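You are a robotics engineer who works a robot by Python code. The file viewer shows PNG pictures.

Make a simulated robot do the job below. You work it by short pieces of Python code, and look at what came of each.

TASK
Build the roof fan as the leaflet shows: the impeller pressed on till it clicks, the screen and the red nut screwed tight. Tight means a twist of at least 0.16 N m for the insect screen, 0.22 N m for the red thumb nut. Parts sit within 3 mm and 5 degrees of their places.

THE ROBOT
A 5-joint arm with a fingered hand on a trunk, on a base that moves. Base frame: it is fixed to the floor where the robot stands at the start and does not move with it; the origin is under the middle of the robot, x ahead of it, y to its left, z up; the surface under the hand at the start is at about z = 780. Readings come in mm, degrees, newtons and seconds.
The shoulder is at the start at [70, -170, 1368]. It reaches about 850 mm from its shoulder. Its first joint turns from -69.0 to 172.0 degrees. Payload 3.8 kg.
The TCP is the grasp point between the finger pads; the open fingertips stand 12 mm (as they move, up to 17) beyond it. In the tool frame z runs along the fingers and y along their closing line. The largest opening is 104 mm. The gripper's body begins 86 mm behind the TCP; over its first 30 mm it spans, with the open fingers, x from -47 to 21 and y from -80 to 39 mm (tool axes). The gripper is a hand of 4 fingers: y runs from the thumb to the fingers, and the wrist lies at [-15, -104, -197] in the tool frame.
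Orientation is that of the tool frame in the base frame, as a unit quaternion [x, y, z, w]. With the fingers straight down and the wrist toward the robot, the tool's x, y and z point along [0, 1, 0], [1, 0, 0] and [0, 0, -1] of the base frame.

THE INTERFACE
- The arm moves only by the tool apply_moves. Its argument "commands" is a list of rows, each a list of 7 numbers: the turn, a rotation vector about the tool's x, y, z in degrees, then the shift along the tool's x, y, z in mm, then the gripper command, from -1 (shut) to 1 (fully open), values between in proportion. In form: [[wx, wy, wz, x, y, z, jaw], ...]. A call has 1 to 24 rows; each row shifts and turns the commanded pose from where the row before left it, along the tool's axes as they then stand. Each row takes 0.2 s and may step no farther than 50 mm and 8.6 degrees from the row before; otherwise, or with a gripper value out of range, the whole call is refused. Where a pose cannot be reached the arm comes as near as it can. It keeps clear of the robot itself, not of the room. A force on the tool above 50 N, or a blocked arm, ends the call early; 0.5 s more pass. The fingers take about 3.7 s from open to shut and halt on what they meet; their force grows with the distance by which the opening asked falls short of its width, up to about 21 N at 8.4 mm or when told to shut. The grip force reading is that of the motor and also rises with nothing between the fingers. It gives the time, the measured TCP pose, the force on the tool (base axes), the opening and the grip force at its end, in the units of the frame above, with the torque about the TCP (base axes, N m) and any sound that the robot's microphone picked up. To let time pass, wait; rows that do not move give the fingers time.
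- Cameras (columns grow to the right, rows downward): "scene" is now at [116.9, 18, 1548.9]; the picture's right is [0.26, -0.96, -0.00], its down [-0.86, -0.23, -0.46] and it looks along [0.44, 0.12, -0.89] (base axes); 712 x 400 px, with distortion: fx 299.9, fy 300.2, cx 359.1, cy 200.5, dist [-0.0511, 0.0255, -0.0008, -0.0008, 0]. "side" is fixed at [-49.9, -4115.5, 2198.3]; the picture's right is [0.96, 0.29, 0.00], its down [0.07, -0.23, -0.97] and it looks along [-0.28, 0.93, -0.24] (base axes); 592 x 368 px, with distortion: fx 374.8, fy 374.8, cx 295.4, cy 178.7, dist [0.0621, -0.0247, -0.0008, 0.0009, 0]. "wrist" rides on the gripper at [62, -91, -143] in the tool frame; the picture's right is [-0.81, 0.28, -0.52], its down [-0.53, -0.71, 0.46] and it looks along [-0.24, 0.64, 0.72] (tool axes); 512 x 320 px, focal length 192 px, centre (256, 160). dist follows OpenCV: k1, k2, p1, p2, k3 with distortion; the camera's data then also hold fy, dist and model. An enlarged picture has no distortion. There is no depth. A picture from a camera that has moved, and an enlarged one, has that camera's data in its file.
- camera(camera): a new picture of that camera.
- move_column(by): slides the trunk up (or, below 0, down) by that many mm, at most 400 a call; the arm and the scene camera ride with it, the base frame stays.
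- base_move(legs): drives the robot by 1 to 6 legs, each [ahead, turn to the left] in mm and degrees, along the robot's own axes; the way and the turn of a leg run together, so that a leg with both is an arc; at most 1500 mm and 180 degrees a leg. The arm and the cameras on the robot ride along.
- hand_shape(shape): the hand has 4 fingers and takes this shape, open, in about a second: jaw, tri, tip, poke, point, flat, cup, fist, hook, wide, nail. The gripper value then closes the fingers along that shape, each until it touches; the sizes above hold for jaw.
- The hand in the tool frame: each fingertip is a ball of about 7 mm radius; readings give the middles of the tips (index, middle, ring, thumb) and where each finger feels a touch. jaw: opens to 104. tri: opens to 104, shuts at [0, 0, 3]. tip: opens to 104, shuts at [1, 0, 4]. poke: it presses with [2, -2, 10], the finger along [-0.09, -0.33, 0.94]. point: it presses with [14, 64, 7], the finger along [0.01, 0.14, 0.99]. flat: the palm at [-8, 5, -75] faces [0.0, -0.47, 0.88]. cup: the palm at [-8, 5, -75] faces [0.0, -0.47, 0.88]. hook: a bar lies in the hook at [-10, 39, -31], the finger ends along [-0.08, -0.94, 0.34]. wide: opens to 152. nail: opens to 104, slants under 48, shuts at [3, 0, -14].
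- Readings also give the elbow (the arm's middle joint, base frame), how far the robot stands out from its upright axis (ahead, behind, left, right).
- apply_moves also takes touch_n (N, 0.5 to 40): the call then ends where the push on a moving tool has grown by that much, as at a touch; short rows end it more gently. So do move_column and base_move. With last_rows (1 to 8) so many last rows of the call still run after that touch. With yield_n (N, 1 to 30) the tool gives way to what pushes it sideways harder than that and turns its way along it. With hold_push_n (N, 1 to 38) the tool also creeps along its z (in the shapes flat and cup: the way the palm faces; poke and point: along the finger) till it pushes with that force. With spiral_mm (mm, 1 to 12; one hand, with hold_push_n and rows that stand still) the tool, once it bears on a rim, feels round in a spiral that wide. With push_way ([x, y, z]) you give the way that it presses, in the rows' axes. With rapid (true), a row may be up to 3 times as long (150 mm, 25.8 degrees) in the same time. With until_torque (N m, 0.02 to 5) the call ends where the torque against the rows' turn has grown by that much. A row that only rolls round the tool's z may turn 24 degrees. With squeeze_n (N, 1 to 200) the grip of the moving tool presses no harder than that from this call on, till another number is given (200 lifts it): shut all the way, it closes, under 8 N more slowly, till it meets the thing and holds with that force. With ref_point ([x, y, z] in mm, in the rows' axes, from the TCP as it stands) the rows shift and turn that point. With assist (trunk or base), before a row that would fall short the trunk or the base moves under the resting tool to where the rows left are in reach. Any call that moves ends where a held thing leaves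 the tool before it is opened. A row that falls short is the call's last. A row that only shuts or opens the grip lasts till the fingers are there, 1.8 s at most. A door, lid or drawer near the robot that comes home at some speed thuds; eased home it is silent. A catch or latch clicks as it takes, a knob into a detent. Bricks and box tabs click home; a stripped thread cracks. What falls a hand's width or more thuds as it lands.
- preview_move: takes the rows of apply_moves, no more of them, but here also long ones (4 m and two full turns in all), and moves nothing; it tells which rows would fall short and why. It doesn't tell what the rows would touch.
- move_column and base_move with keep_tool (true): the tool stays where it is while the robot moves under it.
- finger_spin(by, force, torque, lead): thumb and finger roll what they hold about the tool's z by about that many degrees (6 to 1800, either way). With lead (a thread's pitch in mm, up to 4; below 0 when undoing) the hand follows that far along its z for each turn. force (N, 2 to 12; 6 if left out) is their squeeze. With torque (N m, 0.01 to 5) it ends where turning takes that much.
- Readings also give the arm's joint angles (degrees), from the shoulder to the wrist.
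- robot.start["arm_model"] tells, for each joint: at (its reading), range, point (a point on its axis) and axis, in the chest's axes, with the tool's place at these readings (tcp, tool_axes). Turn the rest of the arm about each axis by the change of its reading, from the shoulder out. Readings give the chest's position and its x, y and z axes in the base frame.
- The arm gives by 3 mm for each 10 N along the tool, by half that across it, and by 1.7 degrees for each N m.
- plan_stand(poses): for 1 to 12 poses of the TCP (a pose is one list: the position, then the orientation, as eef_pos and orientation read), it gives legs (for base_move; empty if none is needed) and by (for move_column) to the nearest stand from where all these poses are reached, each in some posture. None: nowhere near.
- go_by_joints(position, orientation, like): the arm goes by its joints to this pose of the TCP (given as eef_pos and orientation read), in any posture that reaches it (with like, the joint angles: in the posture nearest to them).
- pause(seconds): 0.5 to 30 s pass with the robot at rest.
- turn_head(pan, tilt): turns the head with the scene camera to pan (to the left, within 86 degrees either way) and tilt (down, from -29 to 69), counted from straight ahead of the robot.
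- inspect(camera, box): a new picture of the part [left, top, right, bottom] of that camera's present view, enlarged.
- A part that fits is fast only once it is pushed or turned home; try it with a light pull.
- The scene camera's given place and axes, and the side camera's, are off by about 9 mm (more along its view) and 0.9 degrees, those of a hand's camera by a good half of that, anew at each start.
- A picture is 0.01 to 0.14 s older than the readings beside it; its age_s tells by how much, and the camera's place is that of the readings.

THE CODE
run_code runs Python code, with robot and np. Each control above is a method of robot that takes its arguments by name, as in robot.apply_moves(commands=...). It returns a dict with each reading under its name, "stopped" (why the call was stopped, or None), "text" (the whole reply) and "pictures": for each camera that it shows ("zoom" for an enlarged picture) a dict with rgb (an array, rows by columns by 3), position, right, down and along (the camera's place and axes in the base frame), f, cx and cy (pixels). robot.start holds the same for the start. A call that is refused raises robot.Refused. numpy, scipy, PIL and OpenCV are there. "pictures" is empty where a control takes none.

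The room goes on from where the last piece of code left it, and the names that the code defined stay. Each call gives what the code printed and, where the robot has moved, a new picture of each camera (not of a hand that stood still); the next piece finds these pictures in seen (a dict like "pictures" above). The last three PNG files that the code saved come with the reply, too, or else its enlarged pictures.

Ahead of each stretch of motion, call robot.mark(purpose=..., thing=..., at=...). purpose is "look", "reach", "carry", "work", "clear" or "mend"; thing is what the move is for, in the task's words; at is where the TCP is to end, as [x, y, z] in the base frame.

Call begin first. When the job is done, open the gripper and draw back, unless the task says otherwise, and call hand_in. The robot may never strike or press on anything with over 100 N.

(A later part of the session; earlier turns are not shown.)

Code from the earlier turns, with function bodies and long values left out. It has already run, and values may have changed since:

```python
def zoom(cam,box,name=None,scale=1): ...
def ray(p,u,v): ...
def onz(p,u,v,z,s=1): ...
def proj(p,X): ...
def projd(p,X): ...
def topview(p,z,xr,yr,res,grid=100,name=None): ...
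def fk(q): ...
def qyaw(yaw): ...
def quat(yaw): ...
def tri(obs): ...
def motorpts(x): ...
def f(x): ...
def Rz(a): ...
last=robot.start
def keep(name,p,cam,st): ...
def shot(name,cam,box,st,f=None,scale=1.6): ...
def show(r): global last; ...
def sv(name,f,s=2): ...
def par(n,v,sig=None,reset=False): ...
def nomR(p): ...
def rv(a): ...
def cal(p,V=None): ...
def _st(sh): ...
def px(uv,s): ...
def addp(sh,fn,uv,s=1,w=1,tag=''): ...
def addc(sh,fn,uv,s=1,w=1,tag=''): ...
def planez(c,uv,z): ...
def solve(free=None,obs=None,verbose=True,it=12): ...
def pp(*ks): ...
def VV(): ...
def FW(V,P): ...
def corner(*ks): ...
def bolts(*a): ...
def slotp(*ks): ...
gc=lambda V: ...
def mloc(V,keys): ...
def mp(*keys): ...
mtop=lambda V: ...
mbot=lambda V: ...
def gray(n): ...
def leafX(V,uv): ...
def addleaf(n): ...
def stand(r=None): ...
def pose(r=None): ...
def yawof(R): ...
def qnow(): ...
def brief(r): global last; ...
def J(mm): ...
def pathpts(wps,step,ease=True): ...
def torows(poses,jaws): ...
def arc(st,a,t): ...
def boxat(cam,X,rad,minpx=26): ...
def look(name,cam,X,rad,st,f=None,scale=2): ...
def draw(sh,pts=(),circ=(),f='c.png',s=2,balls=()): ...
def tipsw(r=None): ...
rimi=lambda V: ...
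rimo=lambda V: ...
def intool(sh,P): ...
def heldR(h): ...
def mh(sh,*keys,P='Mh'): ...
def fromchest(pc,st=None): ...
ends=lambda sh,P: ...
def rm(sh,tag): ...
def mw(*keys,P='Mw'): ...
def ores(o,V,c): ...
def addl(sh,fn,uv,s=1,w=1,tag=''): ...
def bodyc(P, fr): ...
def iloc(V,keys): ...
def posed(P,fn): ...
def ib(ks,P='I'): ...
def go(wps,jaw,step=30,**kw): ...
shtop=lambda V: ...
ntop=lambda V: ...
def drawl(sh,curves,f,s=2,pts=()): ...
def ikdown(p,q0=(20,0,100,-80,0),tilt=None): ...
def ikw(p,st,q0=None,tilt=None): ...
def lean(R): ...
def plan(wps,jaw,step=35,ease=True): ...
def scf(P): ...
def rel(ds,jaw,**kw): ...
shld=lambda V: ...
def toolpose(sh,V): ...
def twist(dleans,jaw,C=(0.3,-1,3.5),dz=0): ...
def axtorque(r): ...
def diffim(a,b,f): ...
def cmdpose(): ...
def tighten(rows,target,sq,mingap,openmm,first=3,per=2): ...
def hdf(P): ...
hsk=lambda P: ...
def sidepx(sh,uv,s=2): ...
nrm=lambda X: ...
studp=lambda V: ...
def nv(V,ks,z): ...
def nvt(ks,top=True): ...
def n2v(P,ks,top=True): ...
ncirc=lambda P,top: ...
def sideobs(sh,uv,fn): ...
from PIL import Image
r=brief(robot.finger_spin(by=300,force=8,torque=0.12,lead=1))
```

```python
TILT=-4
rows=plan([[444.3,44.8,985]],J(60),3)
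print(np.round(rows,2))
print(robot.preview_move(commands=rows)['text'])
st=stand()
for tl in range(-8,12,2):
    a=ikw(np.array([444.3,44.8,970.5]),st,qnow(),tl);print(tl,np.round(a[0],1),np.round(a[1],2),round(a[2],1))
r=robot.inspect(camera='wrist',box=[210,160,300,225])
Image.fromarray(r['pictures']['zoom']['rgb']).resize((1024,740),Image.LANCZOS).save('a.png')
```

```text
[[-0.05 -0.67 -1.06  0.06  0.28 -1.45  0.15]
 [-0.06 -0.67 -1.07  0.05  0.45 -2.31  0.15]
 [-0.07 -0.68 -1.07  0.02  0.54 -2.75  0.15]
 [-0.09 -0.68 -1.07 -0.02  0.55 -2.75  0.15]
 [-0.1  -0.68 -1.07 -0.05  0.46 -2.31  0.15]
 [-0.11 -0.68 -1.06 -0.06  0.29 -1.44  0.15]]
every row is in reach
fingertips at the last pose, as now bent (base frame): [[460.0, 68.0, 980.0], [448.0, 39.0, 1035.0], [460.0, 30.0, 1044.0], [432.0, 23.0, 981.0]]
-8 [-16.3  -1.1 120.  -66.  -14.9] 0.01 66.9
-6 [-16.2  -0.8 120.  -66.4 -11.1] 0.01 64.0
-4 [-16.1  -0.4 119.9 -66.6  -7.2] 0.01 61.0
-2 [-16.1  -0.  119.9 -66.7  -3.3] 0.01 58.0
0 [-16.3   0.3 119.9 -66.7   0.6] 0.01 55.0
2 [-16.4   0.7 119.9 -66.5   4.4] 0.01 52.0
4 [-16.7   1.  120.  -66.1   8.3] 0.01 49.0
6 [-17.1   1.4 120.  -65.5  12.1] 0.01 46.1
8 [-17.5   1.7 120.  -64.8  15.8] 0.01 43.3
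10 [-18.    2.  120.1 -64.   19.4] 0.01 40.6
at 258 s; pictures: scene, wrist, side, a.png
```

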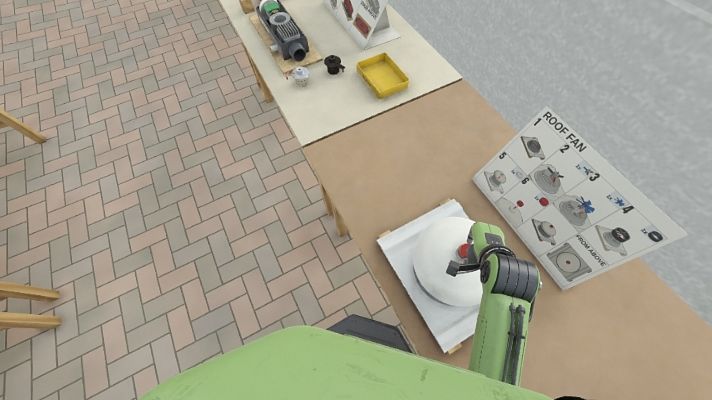

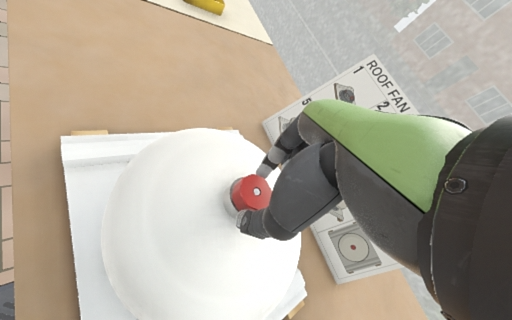

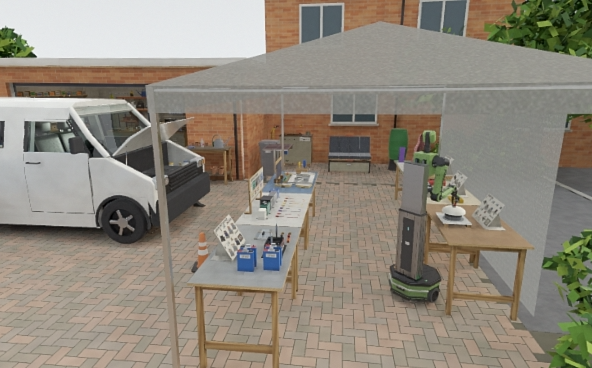

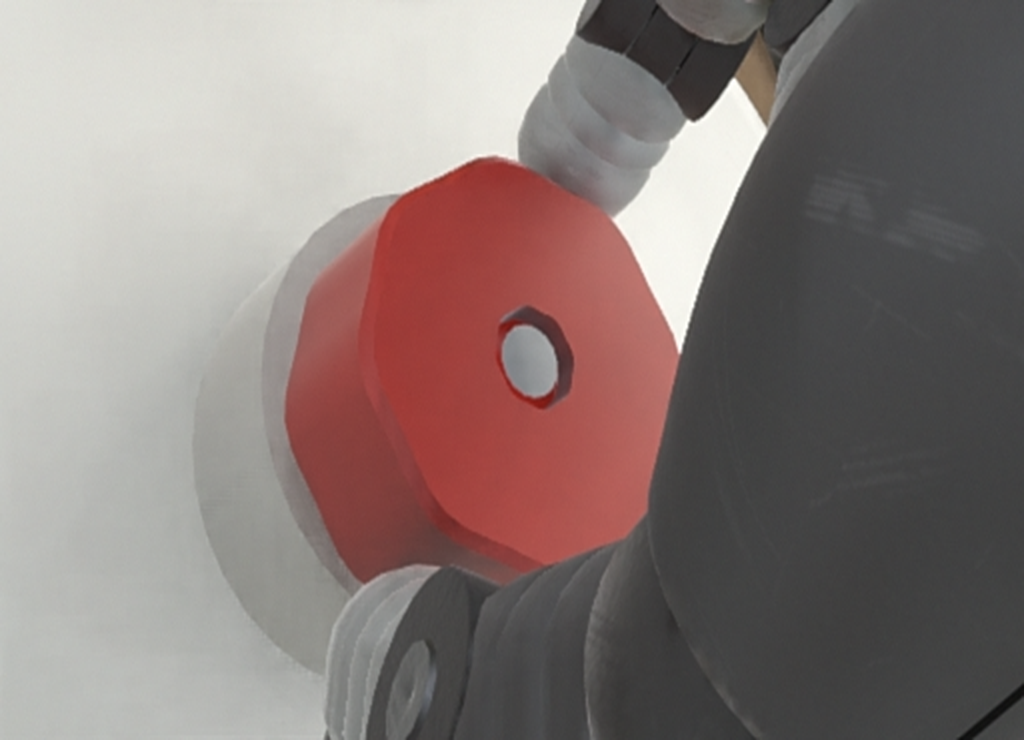

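```python
robot.mark(purpose='reach',thing='red thumb nut',at=[444.1,44.2,970.3])
TILT=-4
go([[444.1,44.2,985]],J(60),4)
brief(robot.hand_shape(shape='tri'))
go([[444.1,44.2,970.3]],J(50),3)
shot('s48','side',[451,200,464,211],48,'c.png',2)
r=robot.inspect(camera='wrist',box=[195,145,315,245])
Image.fromarray(r['pictures']['zoom']['rgb']).resize((1024,int(1024*r['pictures']['zoom']['rgb'].shape[0]/r['pictures']['zoom']['rgb'].shape[1])),Image.LANCZOS).save('a.png')
print(tipsw())
```

```text
t 259.9 pos [444.8  44.7 983.4] yaw 61.16 tilt [ 3.74 -1.55] F [-0.6, -0.2, -0.1] M [0.01, 0.01, 0.05] gap 58.9 grip 0.0 q [-16.   -0.3 122.2 -68.6  -7.2] stand [  93.9  -187.4    55.35 1463.7 ]
    fingertips: [[0.7, 36.8, 4.5], [-9.2, -3.3, -47.6], [-24.4, -7.2, -56.1], [0.7, -38.1, 2.9]]
    joints allow a turn about the tool's z of: [0.0, 0.0]
    stops so far: 1
t 260.8 pos [444.6  44.7 983.1] yaw 61.02 tilt [ 3.82 -1.7 ] F [-0.1, -0.1, 0.2] M [0.0, -0.01, 0.01] gap 94.3 grip 0.0 q [-16.   -0.3 122.2 -68.6  -7.2] stand [  93.8  -187.4    55.35 1463.7 ]
    fingertips: [[8.1, 57.8, 2.5], [-8.1, 51.7, 4.1], [-24.4, -7.2, -56.1], [-0.7, -59.5, 2.5]]
    stops so far: 1
t 263.0 pos [446.1  44.9 972.2] yaw 61.04 tilt [ 3.65 -1.89] F [0.7, 0.2, -0.4] M [0.02, 0.01, -0.02] gap 46.5 grip 0.1 q [-16.   -0.2 120.  -66.8  -7.2] stand [  93.9  -187.4    55.35 1463.7 ]
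    fingertips: [[8.1, 30.0, 4.0], [-8.5, 28.8, 3.7], [-24.4, -7.2, -56.1], [0.2, -30.1, 1.9]]
    joints allow a turn about the tool's z of: [0.0, 0.0]
    stops so far: 1
[[ 453.81   74.93  967.69]
 [ 467.7    65.87  969.18]
 [ 460.33   28.66 1029.89]
 [ 431.47   18.6   970.23]]
at 263 s; pictures: scene, wrist, side, c.png, a.png
```

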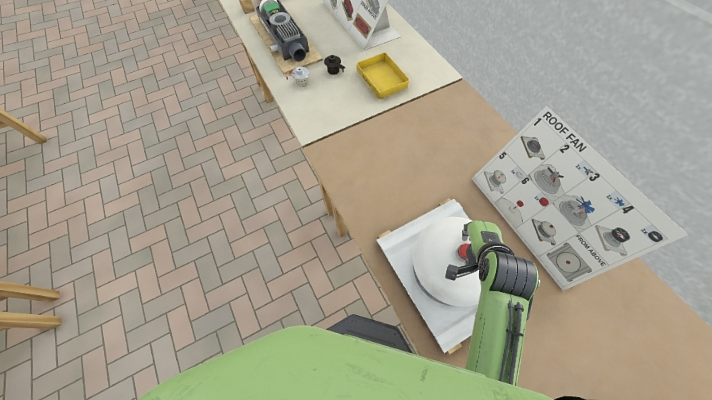

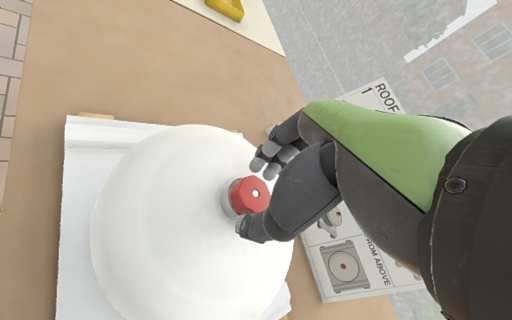

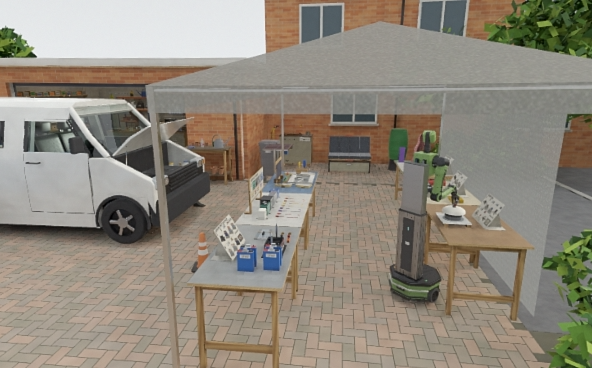

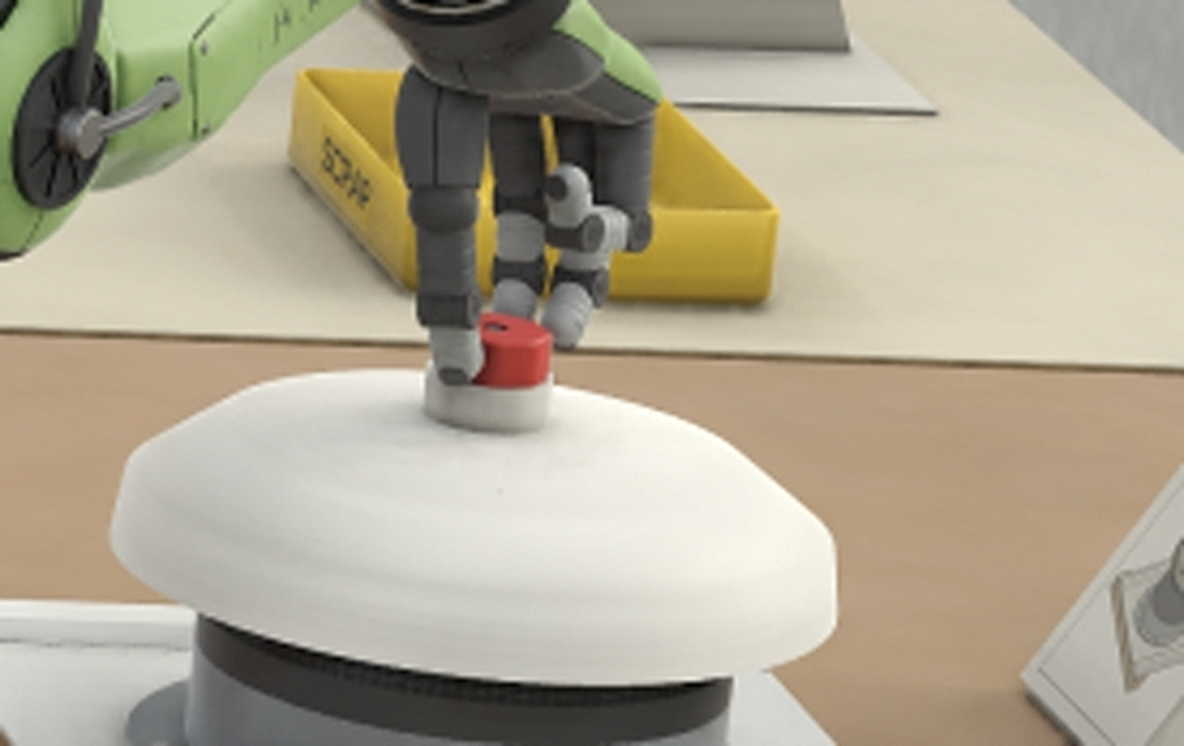

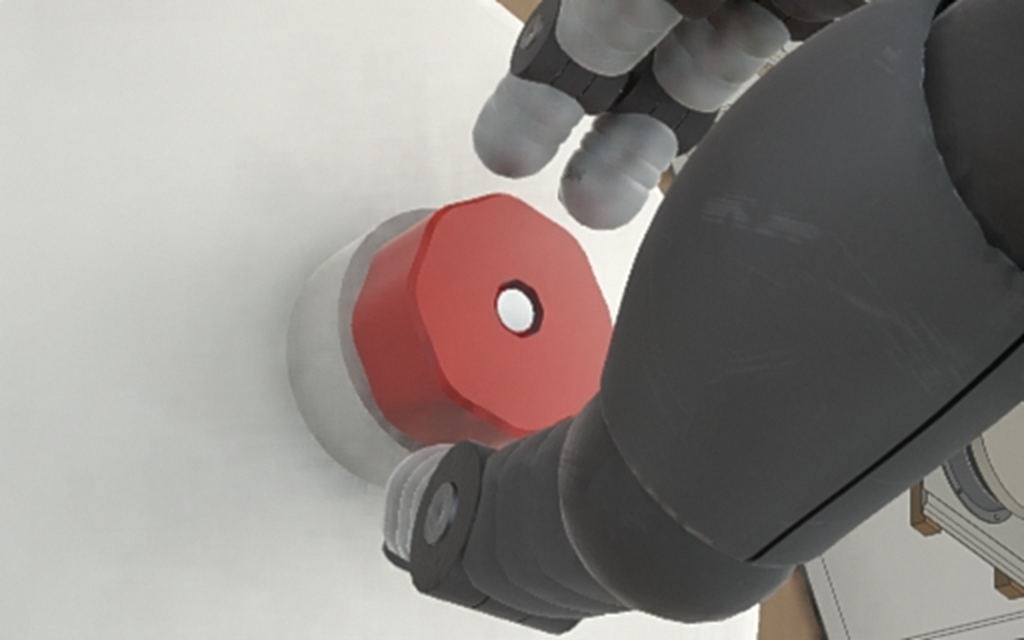

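```python
r=brief(robot.apply_moves(commands=rel([np.array([-1.0,-0.3,-1.0])]*2,J(42))))
p,R=pose();print('axis in tool',R.T@(np.array([444.4,44.5,966.5])-p));print(tipsw())
shot('s49','side',[451,200,464,211],49,'c.png',2)
r=robot.inspect(camera='wrist',box=[195,145,315,245])
Image.fromarray(r['pictures']['zoom']['rgb']).resize((1024,640),Image.LANCZOS).save('a.png')
```

```text
t 263.9 pos [444.5  43.7 970.4] yaw 61.15 tilt [ 3.51 -1.97] F [0.0, -0.2, 0.4] M [0.01, 0.03, 0.0] gap 40.0 grip 0.0 q [-16.3  -0.4 119.7 -66.2  -7.4] stand [  93.8  -187.5    55.35 1463.7 ]
    fingertips: [[7.9, 27.5, 3.8], [-8.5, 28.2, 4.0], [-24.4, -7.2, -56.1], [0.1, -26.8, 3.2]]
    joints allow a turn about the tool's z of: [0.0, 0.0]
    stops so far: 1
axis in tool [0.75 0.65 3.86]
[[ 451.1    71.46  966.04]
 [ 465.78   64.17  966.99]
 [ 458.9    27.58 1028.08]
 [ 431.68   20.16  967.21]]
at 264 s; pictures: scene, wrist, side, c.png, a.png
```

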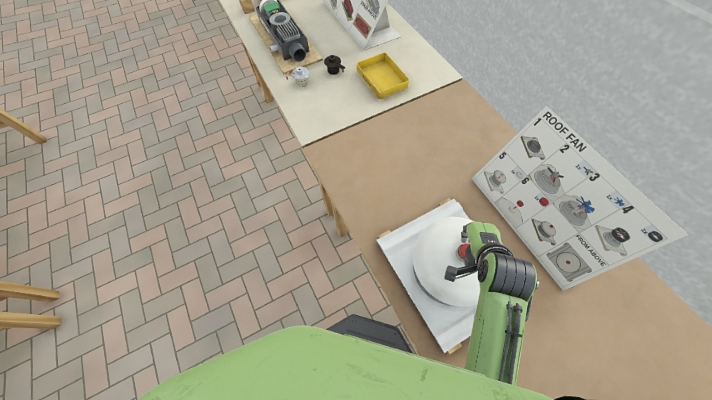

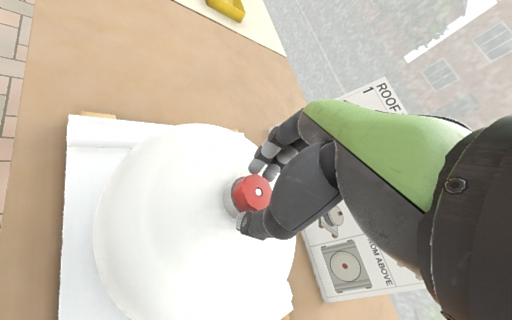

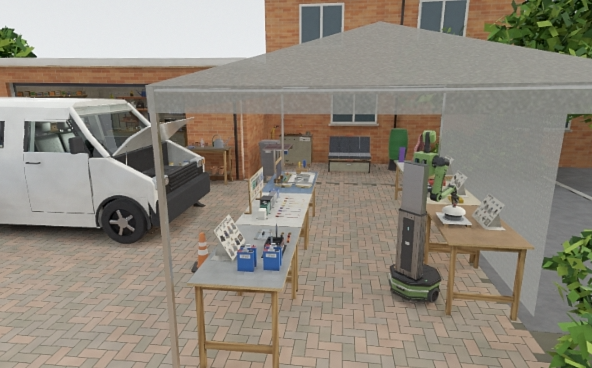

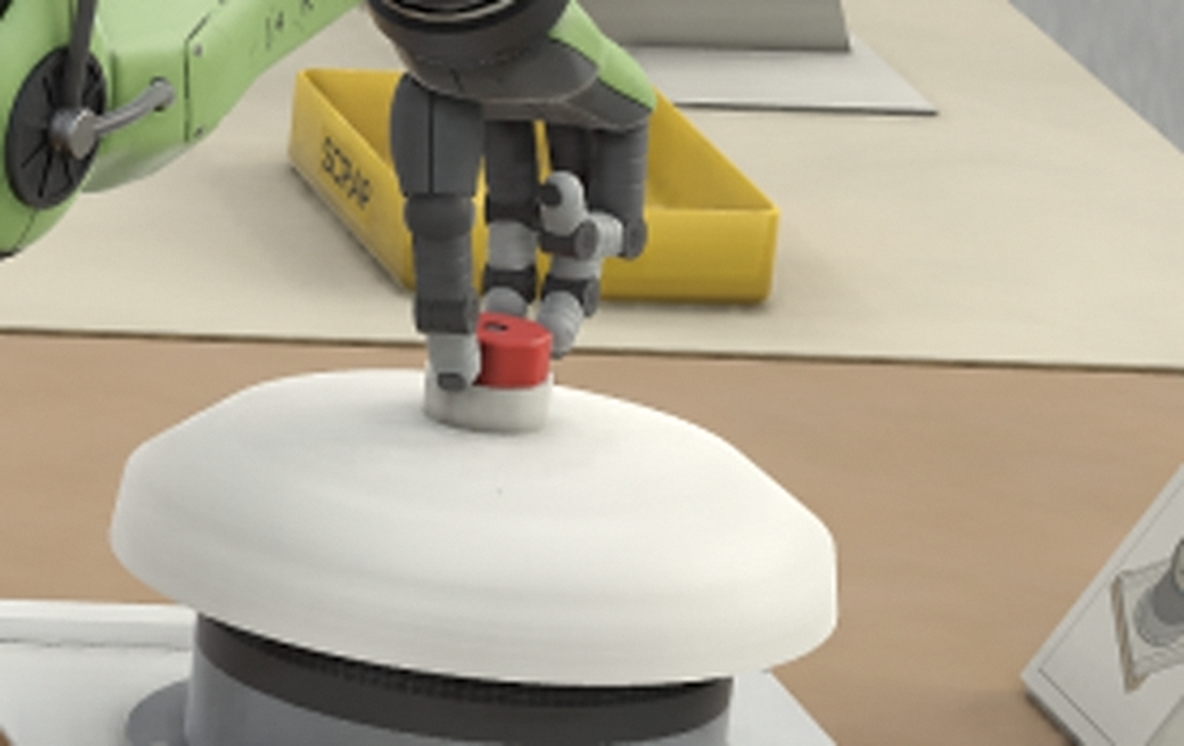

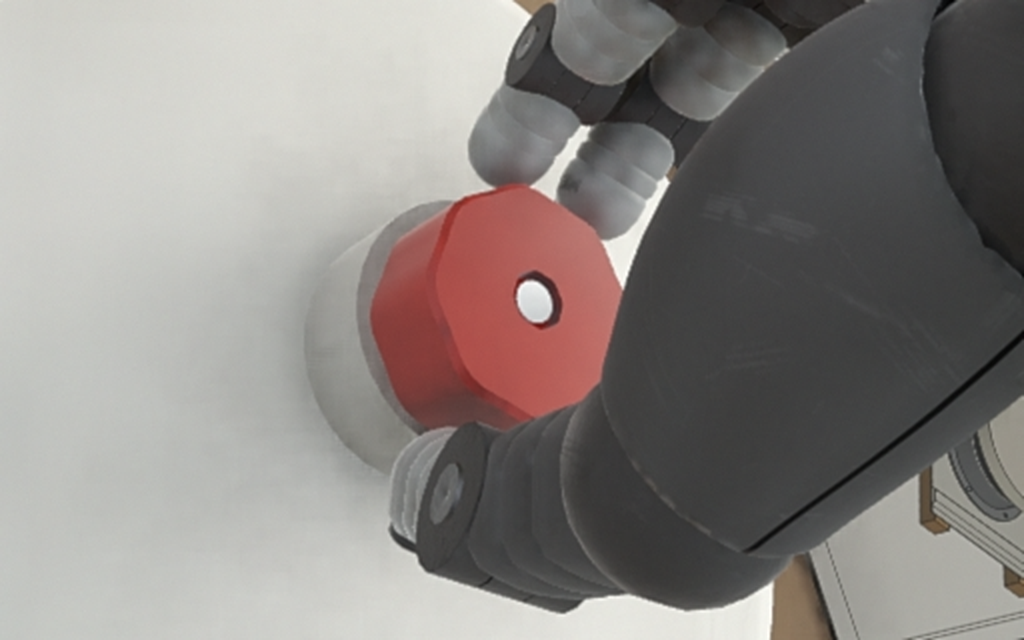

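```python
robot.mark(purpose='work',thing='red thumb nut',at=[444.5,43.7,970.4])
rows=twist([0.7]*21,-1,C=(0.6,-0.2,3.8))
pv=robot.preview_move(commands=rows);print(pv['text'])
assert 'every row' in pv['text']
log=tighten(rows,0.30,14,21,52,first=5)
shot('s50','side',[451,200,464,211],50,'c.png',2)
r=robot.inspect(camera='wrist',box=[195,145,315,245])
Image.fromarray(r['pictures']['zoom']['rgb']).resize((1024,640),Image.LANCZOS).save('a.png')
```

```text
every row is in reach
fingertips at the last pose, as now bent (base frame): [[458.0, 67.0, 967.0], [470.0, 55.0, 964.0], [460.0, 12.0, 1020.0], [422.0, 27.0, 966.0]]
t 265.6 pos [443.3  44.5 970.2] yaw 61.14 tilt [ 3.49 -2.08] F [-0.3, 2.8, 0.9] M [0.01, 0.0, -0.02] gap 27.7 grip 13.7 q [-16.3  -0.4 119.7 -66.2  -7.3] stand [  93.8  -186.8    55.35 1464.4 ]
    mean force: [-0.3, 0.74, -0.07]
    fingertips: [[9.4, 20.1, 4.2], [-9.3, 20.7, 4.2], [-24.7, -5.7, -63.4], [0.1, -22.6, 2.5]]
    touch: [[6.0, 16.2, 4.1], [-8.4, 16.2, 3.9], -, [-0.5, -17.0, 2.8]]
    joints allow a turn about the tool's z of: [0.0, 0.0]
    stops so far: 1
   >>> axis torque -0.021
t 267.0 pos [442.5  44.7 969.2] yaw 55.81 tilt [ 0.16 -0.65] F [0.4, -0.1, -0.2] M [-0.01, -0.07, 0.08] gap 26.0 grip 13.9 q [-16.2   0.1 119.6 -66.8  -0.7] stand [  94.3  -187.3    55.35 1464.5 ]
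    fingertips: [[9.3, 19.0, 3.9], [-9.3, 20.7, 4.2], [-24.3, -4.2, -66.2], [-1.8, -22.0, 2.4]]
    touch: [[8.1, 15.6, 3.7], [-7.5, 16.5, 4.1], -, [-2.1, -17.5, 2.9]]
    joints allow a turn about the tool's z of: [0.0, 0.0]
    stops so far: 1
   >>> axis torque 0.080
t 267.8 pos [442.7  44.9 969.2] yaw 53.64 tilt [-0.98  0.32] F [1.4, 0.1, -0.6] M [-0.03, -0.07, 0.14] gap 26.0 grip 14.3 q [-16.2   0.3 119.6 -66.7   2.1] stand [  93.4  -187.     55.35 1464.8 ]
    fingertips: [[9.3, 19.0, 3.9], [-9.3, 20.7, 4.2], [-24.3, -4.2, -66.2], [-1.8, -22.0, 2.4]]
    touch: [[7.4, 15.3, 3.8], [-7.6, 16.2, 3.2], -, [-1.3, -17.4, 2.9]]
    joints allow a turn about the tool's z of: [0.0, 0.0]
    stops so far: 1
   >>> axis torque 0.140
t 268.4 pos [442.2  44.8 969.1] yaw 51.83 tilt [-1.98  1.29] F [3.6, -1.0, -0.1] M [0.01, -0.09, 0.15] gap 26.6 grip 14.3 q [-16.6   0.4 119.6 -66.2   4.4] stand [  93.7  -187.1    55.35 1464.8 ]
    fingertips: [[9.3, 19.0, 3.9], [-7.2, 22.1, 2.5], [-24.3, -4.2, -66.2], [-1.8, -22.0, 2.4]]
    touch: [[7.6, 14.4, 4.4], [-7.4, 17.1, 2.5], -, [-3.6, -16.5, 2.7]]
    joints allow a turn about the tool's z of: [0.0, 0.0]
    stops so far: 1
   >>> axis torque 0.152
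t 269.0 pos [442.1  44.3 969.4] yaw 49.87 tilt [-2.83  2.25] F [3.0, 0.3, 0.9] M [-0.01, -0.03, 0.15] gap 25.4 grip 14.1 q [-16.9   0.7 119.8 -65.7   7.2] stand [  93.5  -187.3    55.35 1464.8 ]
    fingertips: [[10.2, 19.1, 4.1], [-9.7, 22.1, 3.6], [-24.3, -4.2, -66.2], [-2.2, -20.4, 3.7]]
    touch: [[8.0, 15.5, 4.6], [-6.7, 18.3, 4.2], -, [-2.2, -16.2, 2.9]]
    joints allow a turn about the tool's z of: [0.0, 0.0]
    stops so far: 1
   >>> axis torque 0.151
t 269.6 pos [441.5  45.3 970.2] yaw 47.87 tilt [-3.76  3.29] F [2.0, 0.3, -0.8] M [0.0, -0.06, 0.21] gap 26.6 grip 13.9 q [-17.2   0.9 119.8 -65.3   9.7] stand [  93.5  -186.8    55.35 1464.7 ]
    fingertips: [[8.5, 18.8, 3.8], [-9.7, 22.1, 3.6], [-24.3, -4.2, -66.2], [-1.5, -21.7, 3.5]]
    touch: [[6.5, 14.4, 5.1], [-7.0, 18.2, 3.7], -, [-0.3, -16.2, 2.5]]
    joints allow a turn about the tool's z of: [0.0, 0.0]
    stops so far: 1
   >>> axis torque 0.208
t 270.2 pos [441.1  45.1 970.4] yaw 45.87 tilt [-4.72  4.51] F [3.6, 2.2, 0.5] M [0.01, -0.13, 0.23] gap 26.7 grip 13.8 q [-17.5   1.1 119.9 -64.9  12.3] stand [  93.5  -187.4    55.35 1465.6 ]
    fingertips: [[8.5, 18.8, 3.8], [-9.2, 23.2, 3.9], [-24.3, -4.2, -66.2], [-1.2, -21.4, 2.3]]
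    touch: [[6.5, 16.3, 4.2], [-6.9, 18.9, 4.7], -, [-1.2, -16.0, 1.4]]
    joints allow a turn about the tool's z of: [0.0, 0.0]
    stops so far: 1
   >>> axis torque 0.222
t 270.9 pos [441.3  45.3 970.4] yaw 43.87 tilt [-5.4   5.41] F [2.0, 0.5, 1.2] M [0.03, -0.13, 0.29] gap 26.7 grip 14.0 q [-17.6   1.3 119.8 -64.8  14.8] stand [  93.2  -187.4    55.35 1465.6 ]
    fingertips: [[8.5, 18.8, 3.8], [-8.8, 21.9, 4.4], [-24.3, -4.2, -66.2], [-1.4, -21.3, 3.0]]
    touch: [[7.3, 16.2, 3.8], [-7.0, 18.2, 5.4], -, [-0.4, -15.9, 3.6]]
    joints allow a turn about the tool's z of: [0.0, 0.0]
    stops so far: 1
   >>> axis torque 0.287
t 271.6 pos [441.   45.3 970.5] yaw 42.08 tilt [-6.23  6.52] F [1.8, 1.7, 0.8] M [0.0, -0.12, 0.32] gap 26.2 grip 13.9 q [-18.    1.5 119.9 -64.2  17.2] stand [  93.3  -186.9    55.35 1465.6 ]
    fingertips: [[8.5, 18.8, 3.8], [-9.1, 23.3, 4.0], [-24.3, -4.2, -66.2], [-0.2, -21.0, 2.8]]
    touch: [[7.0, 15.9, 4.1], [-7.1, 18.9, 6.0], -, [-0.5, -15.8, 3.3]]
    joints allow a turn about the tool's z of: [0.0, 0.0]
    stops so far: 1
   >>> axis torque 0.314
t 271.8 pos [441.   45.3 970.5] yaw 42.08 tilt [-6.23  6.52] F [1.7, 2.8, -0.5] M [0.02, -0.14, 0.28] gap 26.2 grip 14.0 q [-18.    1.5 119.9 -64.2  17.2] stand [  93.2  -187.     55.35 1465.5 ]
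    mean force: [2.21, 2.46, 0.01]
    fingertips: [[8.5, 18.8, 3.8], [-9.1, 23.3, 4.0], [-24.3, -4.2, -66.2], [-0.2, -21.0, 2.8]]
    touch: [[7.0, 16.6, 2.8], [-6.9, 18.7, 4.6], -, [-0.1, -15.4, 3.2]]
    joints allow a turn about the tool's z of: [0.0, 0.0]
    stops so far: 1
   >>> axis torque 0.271
t 273.2 pos [442.4  43.4 970. ] yaw 41.57 tilt [-6.36  6.74] F [-0.9, -0.6, -0.4] M [0.03, 0.02, -0.05] gap 52.2 grip 0.1 q [-18.    1.8 119.8 -64.2  18. ] stand [  93.   -186.6    55.35 1464.5 ]
    mean force: [0.4, 1.01, 0.34]
    fingertips: [[8.5, 32.9, 4.5], [-9.0, 32.8, 3.5], [-25.4, -7.6, -55.7], [0.0, -34.2, 2.9]]
    joints allow a turn about the tool's z of: [0.0, 0.0]
    stops so far: 1
   >>> axis torque -0.051
at 273 s; pictures: scene, wrist, side, c.png, a.png
```

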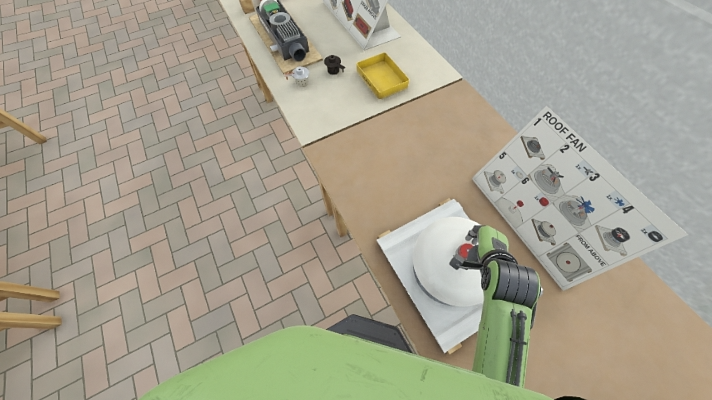

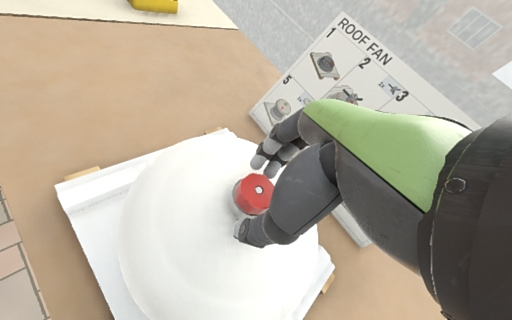

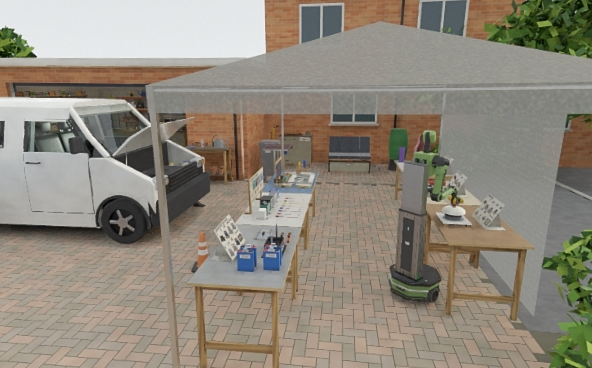

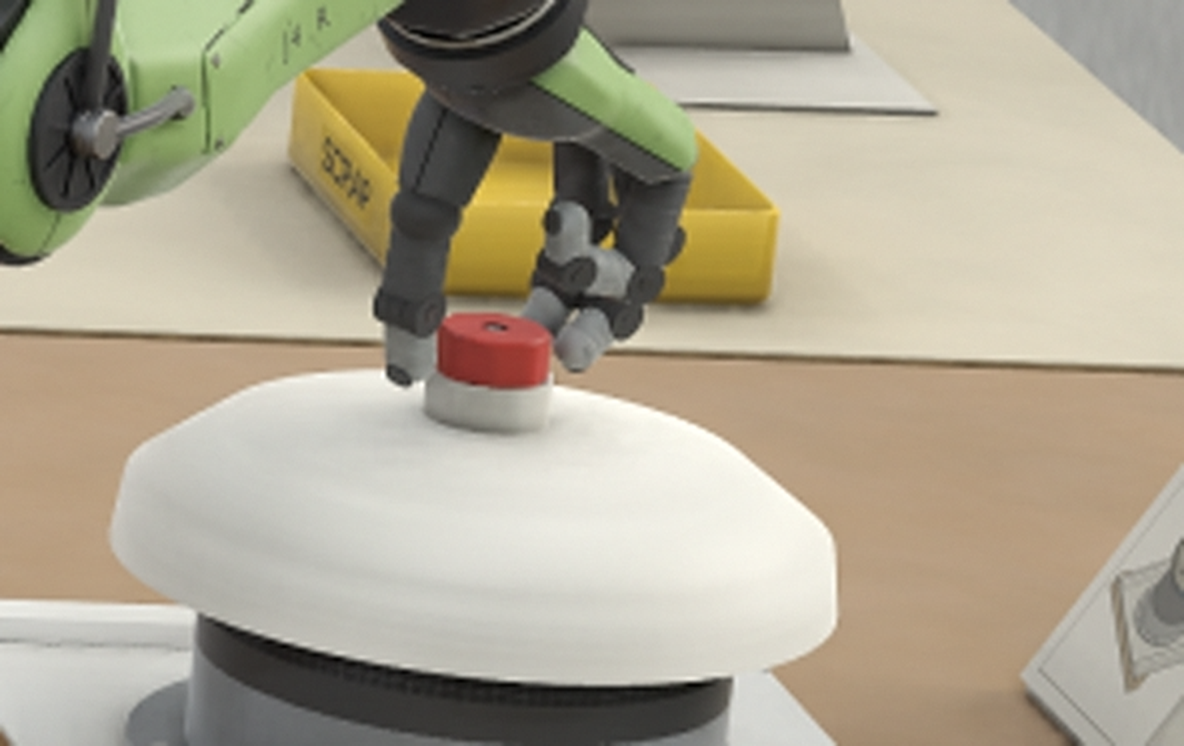

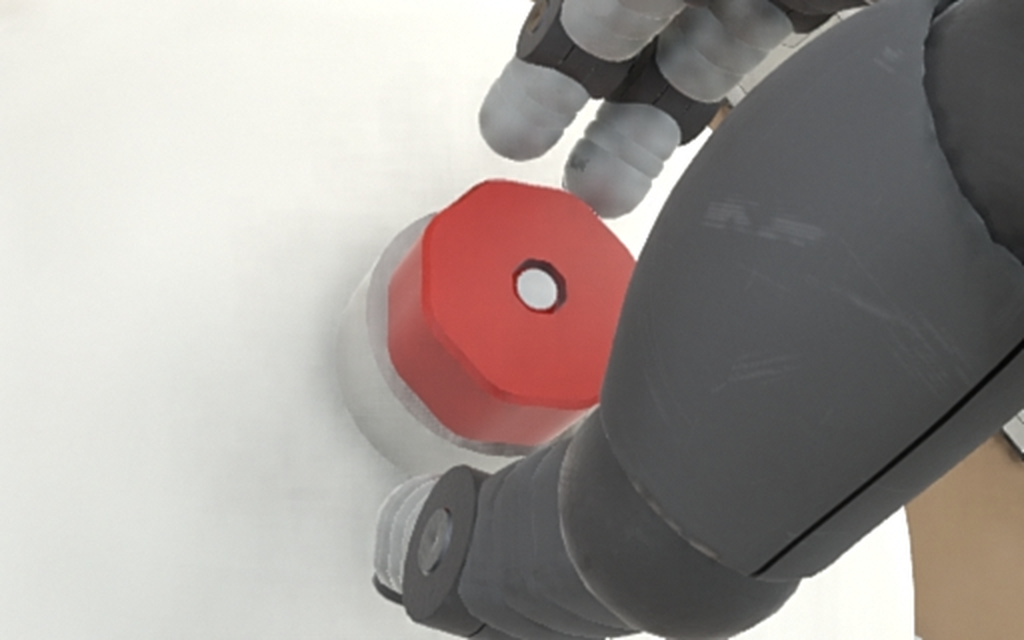

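```python
TILT=0
for tgt in ([440,-120,1070],[480,-110,1060],[500,-90,1070],[470,-60,1080]):
    try:
        rows=plan([[444,43,1015],tgt],1,25)
        print(tgt,len(rows),robot.preview_move(commands=rows)['text'])
        print(np.round(ikw(np.array(tgt,float),stand(),qnow(),0)[0],1))
    except Exception as e: print(tgt,e)
print([ (j.get('range')) for j in robot.start['arm_model']['joints']] if 'joints' in robot.start['arm_model'] else robot.start['arm_model'])
shot('s50b','side',[400,140,540,250],50,'c.png',2)
```

```text
IK short [ 441.06  -76.94 1055.47] 9.793414633681941
IK short [ 440.6   -95.38 1061.69] 19.897196784876435
IK short [ 440. -120. 1070.] 6.671930286587094
[440, -120, 1070] 11 would fall short: row 8, 9, 10, 11 (row 8: joint 3 at its end (1 is at the shoulder); short by 15.0 mm and 1.0 degrees; no clear posture reaches the last pose from here; with assist the robot looks for a place from which the rows are in reach)
fingertips at the last pose, as now bent (base frame): [[440.0, -86.0, 1065.0], [457.0, -91.0, 1066.0], [462.0, -134.0, 1125.0], [431.0, -153.0, 1066.0]]
[-57.7  76.8 144.  -42.1  60.5]
IK short [ 477.79 -100.63 1057.24] 3.196706286363391
IK short [ 480. -110. 1060.] 6.614097239446278
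[480, -110, 1060] 11 would fall short: row 10, 11 (row 10: joint 3 at its end (1 is at the shoulder); short by 6.0 mm and 0.0 degrees; no clear posture reaches the last pose from here; it does with the base -300.0 mm ahead and 0.0 to the left; it does with the tool turned by [-15.0, 3.0, 0.0] degrees about the base axes; with assist the robot looks for a place from which the rows are in reach)
fingertips at the last pose, as now bent (base frame): [[503.0, -85.0, 1055.0], [513.0, -100.0, 1056.0], [488.0, -135.0, 1115.0], [452.0, -129.0, 1056.0]]
[-38.1  39.2 144.  -75.4  55.5]
[500, -90, 1070] 10 every row is in reach
fingertips at the last pose, as now bent (base frame): [[527.0, -68.0, 1065.0], [534.0, -85.0, 1066.0], [504.0, -116.0, 1125.0], [470.0, -105.0, 1066.0]]
[-28.3  33.6 144.  -87.4  54.2]
IK short [ 467.77  -51.18 1074.44] 6.004796464057162
IK short [ 470.  -60. 1080.] 12.792807882119352
[470, -60, 1080] 9 would fall short: row 8, 9 (row 8: joint 3 at its end (1 is at the shoulder); short by 7.0 mm and 1.0 degrees; no clear posture reaches the last pose from here; it does with the base -100.0 mm ahead and 0.0 to the left; it does with the tool turned by [5.0, 30.0, 0.0] degrees about the base axes; with assist the robot looks for a place from which the rows are in reach)
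fingertips at the last pose, as now bent (base frame): [[492.0, -34.0, 1075.0], [503.0, -49.0, 1076.0], [479.0, -85.0, 1135.0], [442.0, -80.0, 1076.0]]
[-23.7  22.4 144.  -87.4  35.6]
{'at': [-7.16, 0.7, 0.0, 143.27, 0.0, -99.1, 0.47], 'range': [[-66.0, 170.0], [-23.0, 147.0], [0.0, 0.0], [2.0, 144.0], [0.0, 0.0], [-115.0, 115.0], [-172.0, 172.0]], 'point': [[70.0, -100.2, 0.1], [70.0, -169.4, 0.1], [57.3, -170.7, -101.0], [57.1, -173.6, -340.5], [141.3, -172.9, -295.7], [275.0, -171.0, -156.8], [308.1, -171.5, -200.7]], 'axis': [[0.0, -1.0, 0.0001], [-0.9922, 0.0, 0.1246], [0.0, 0.0, 0.0], [0.0015, -0.9999, 0.0122], [0.0, 0.0, 0.0], [0.0015, -0.9999, 0.0122], [0.6019, -0.0088, -0.7985]], 'slides': [False, False, False, False, False, False, False], 'tcp': [379.5, -158.0, -354.1], 'tool_axes': [[0.005, 1.0, -0.0073], [1.0, -0.005, 0.0001], [0.0001, -0.0073, -1.0]]}
at 273 s; pictures: scene, wrist, side, c.png
```

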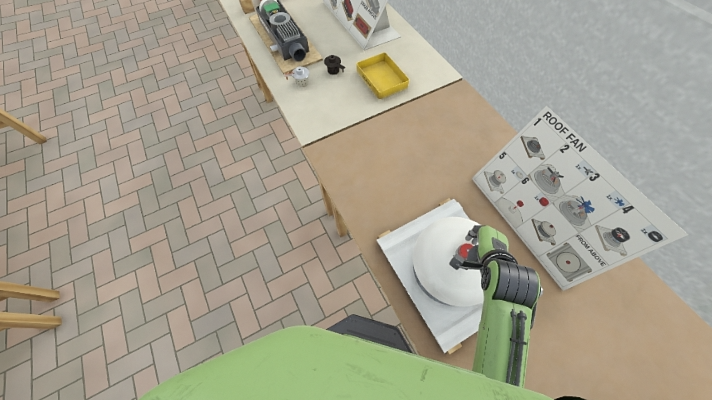

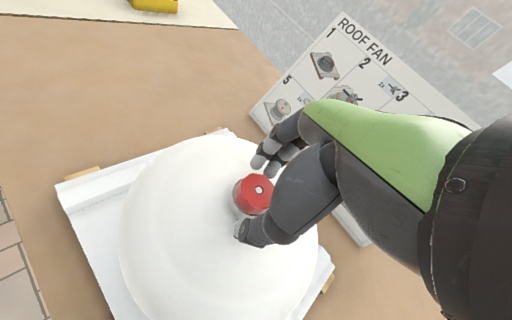

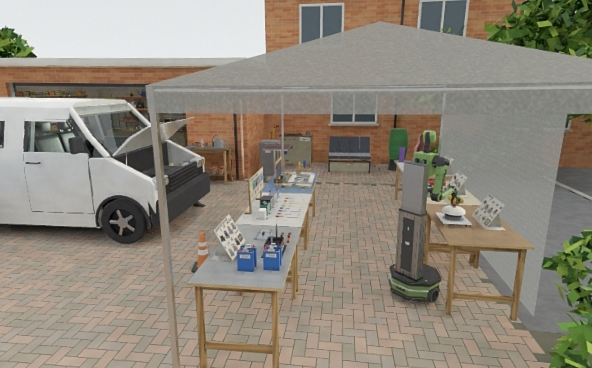

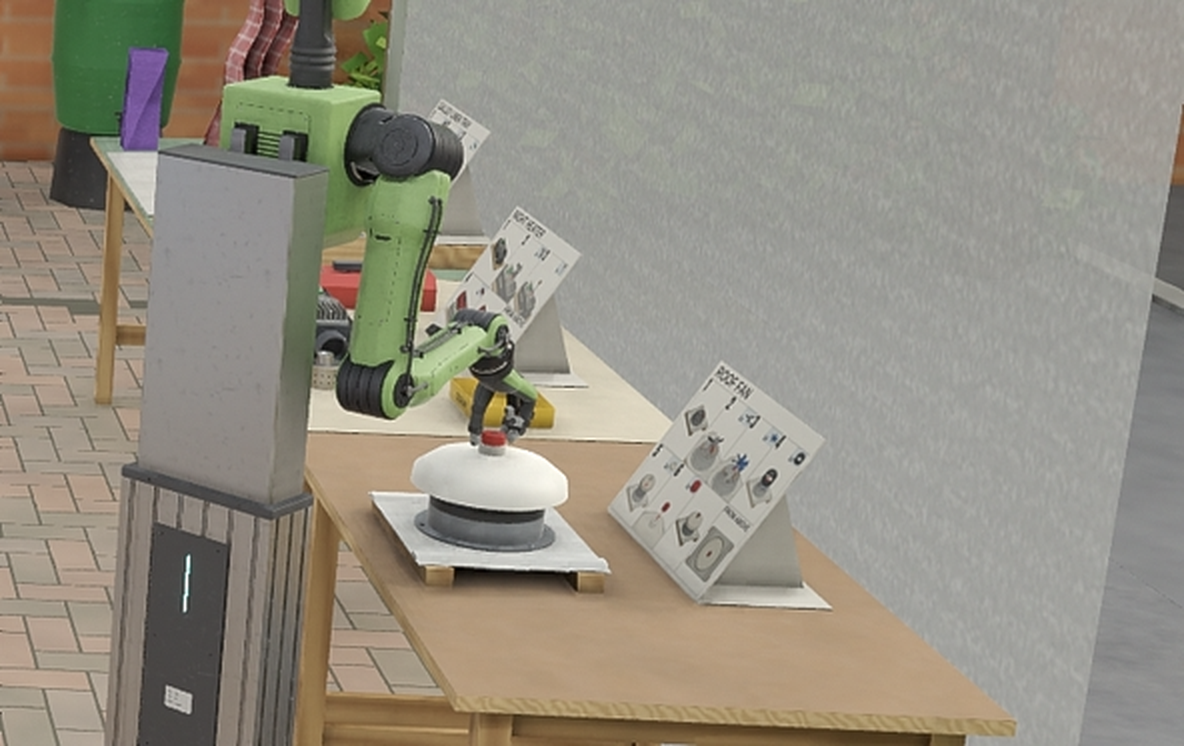

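```python
TILT=0
tgt=[470,25,1095]
print(np.round(ikw(np.array(tgt,float),stand(),qnow(),0)[0],1))
robot.mark(purpose='clear',thing='red thumb nut',at=tgt)
go([[444,43,1015],tgt],1,20)
shot('s51','side',[440,196,472,226],51,'c.png',2)
r=robot.inspect(camera='scene',box=[360,180,540,360])
im=r['pictures']['zoom']['rgb'];Image.fromarray(im).resize((im.shape[1]*2,im.shape[0]*2),Image.LANCZOS).save('a.png')
r=robot.camera(camera='wrist')
Image.fromarray(r['pictures']['wrist']['rgb']).resize((1536,960),Image.LANCZOS).save('b.png')
```

```text
[ -8.1   7.6 139.9 -95.4  12.6]
t 275.4 pos [ 468.5   22.4 1094.2] yaw 46.10 tilt [-0.11  0.04] F [0.2, 0.1, 0.3] M [0.02, -0.03, 0.01] gap 96.4 grip 0.1 q [ -8.4   7.6 140.  -95.2  12.9] stand [  93.   -186.5    55.35 1464.5 ]
    fingertips: [[9.5, 58.3, 3.0], [-8.9, 59.8, 4.2], [-25.4, -7.6, -55.7], [-0.3, -58.3, 1.2]]
    joints allow a turn about the tool's z of: [0.0, 0.0]
    stops so far: 1
at 278 s; pictures: scene, wrist, side, c.png, a.png, b.png
```

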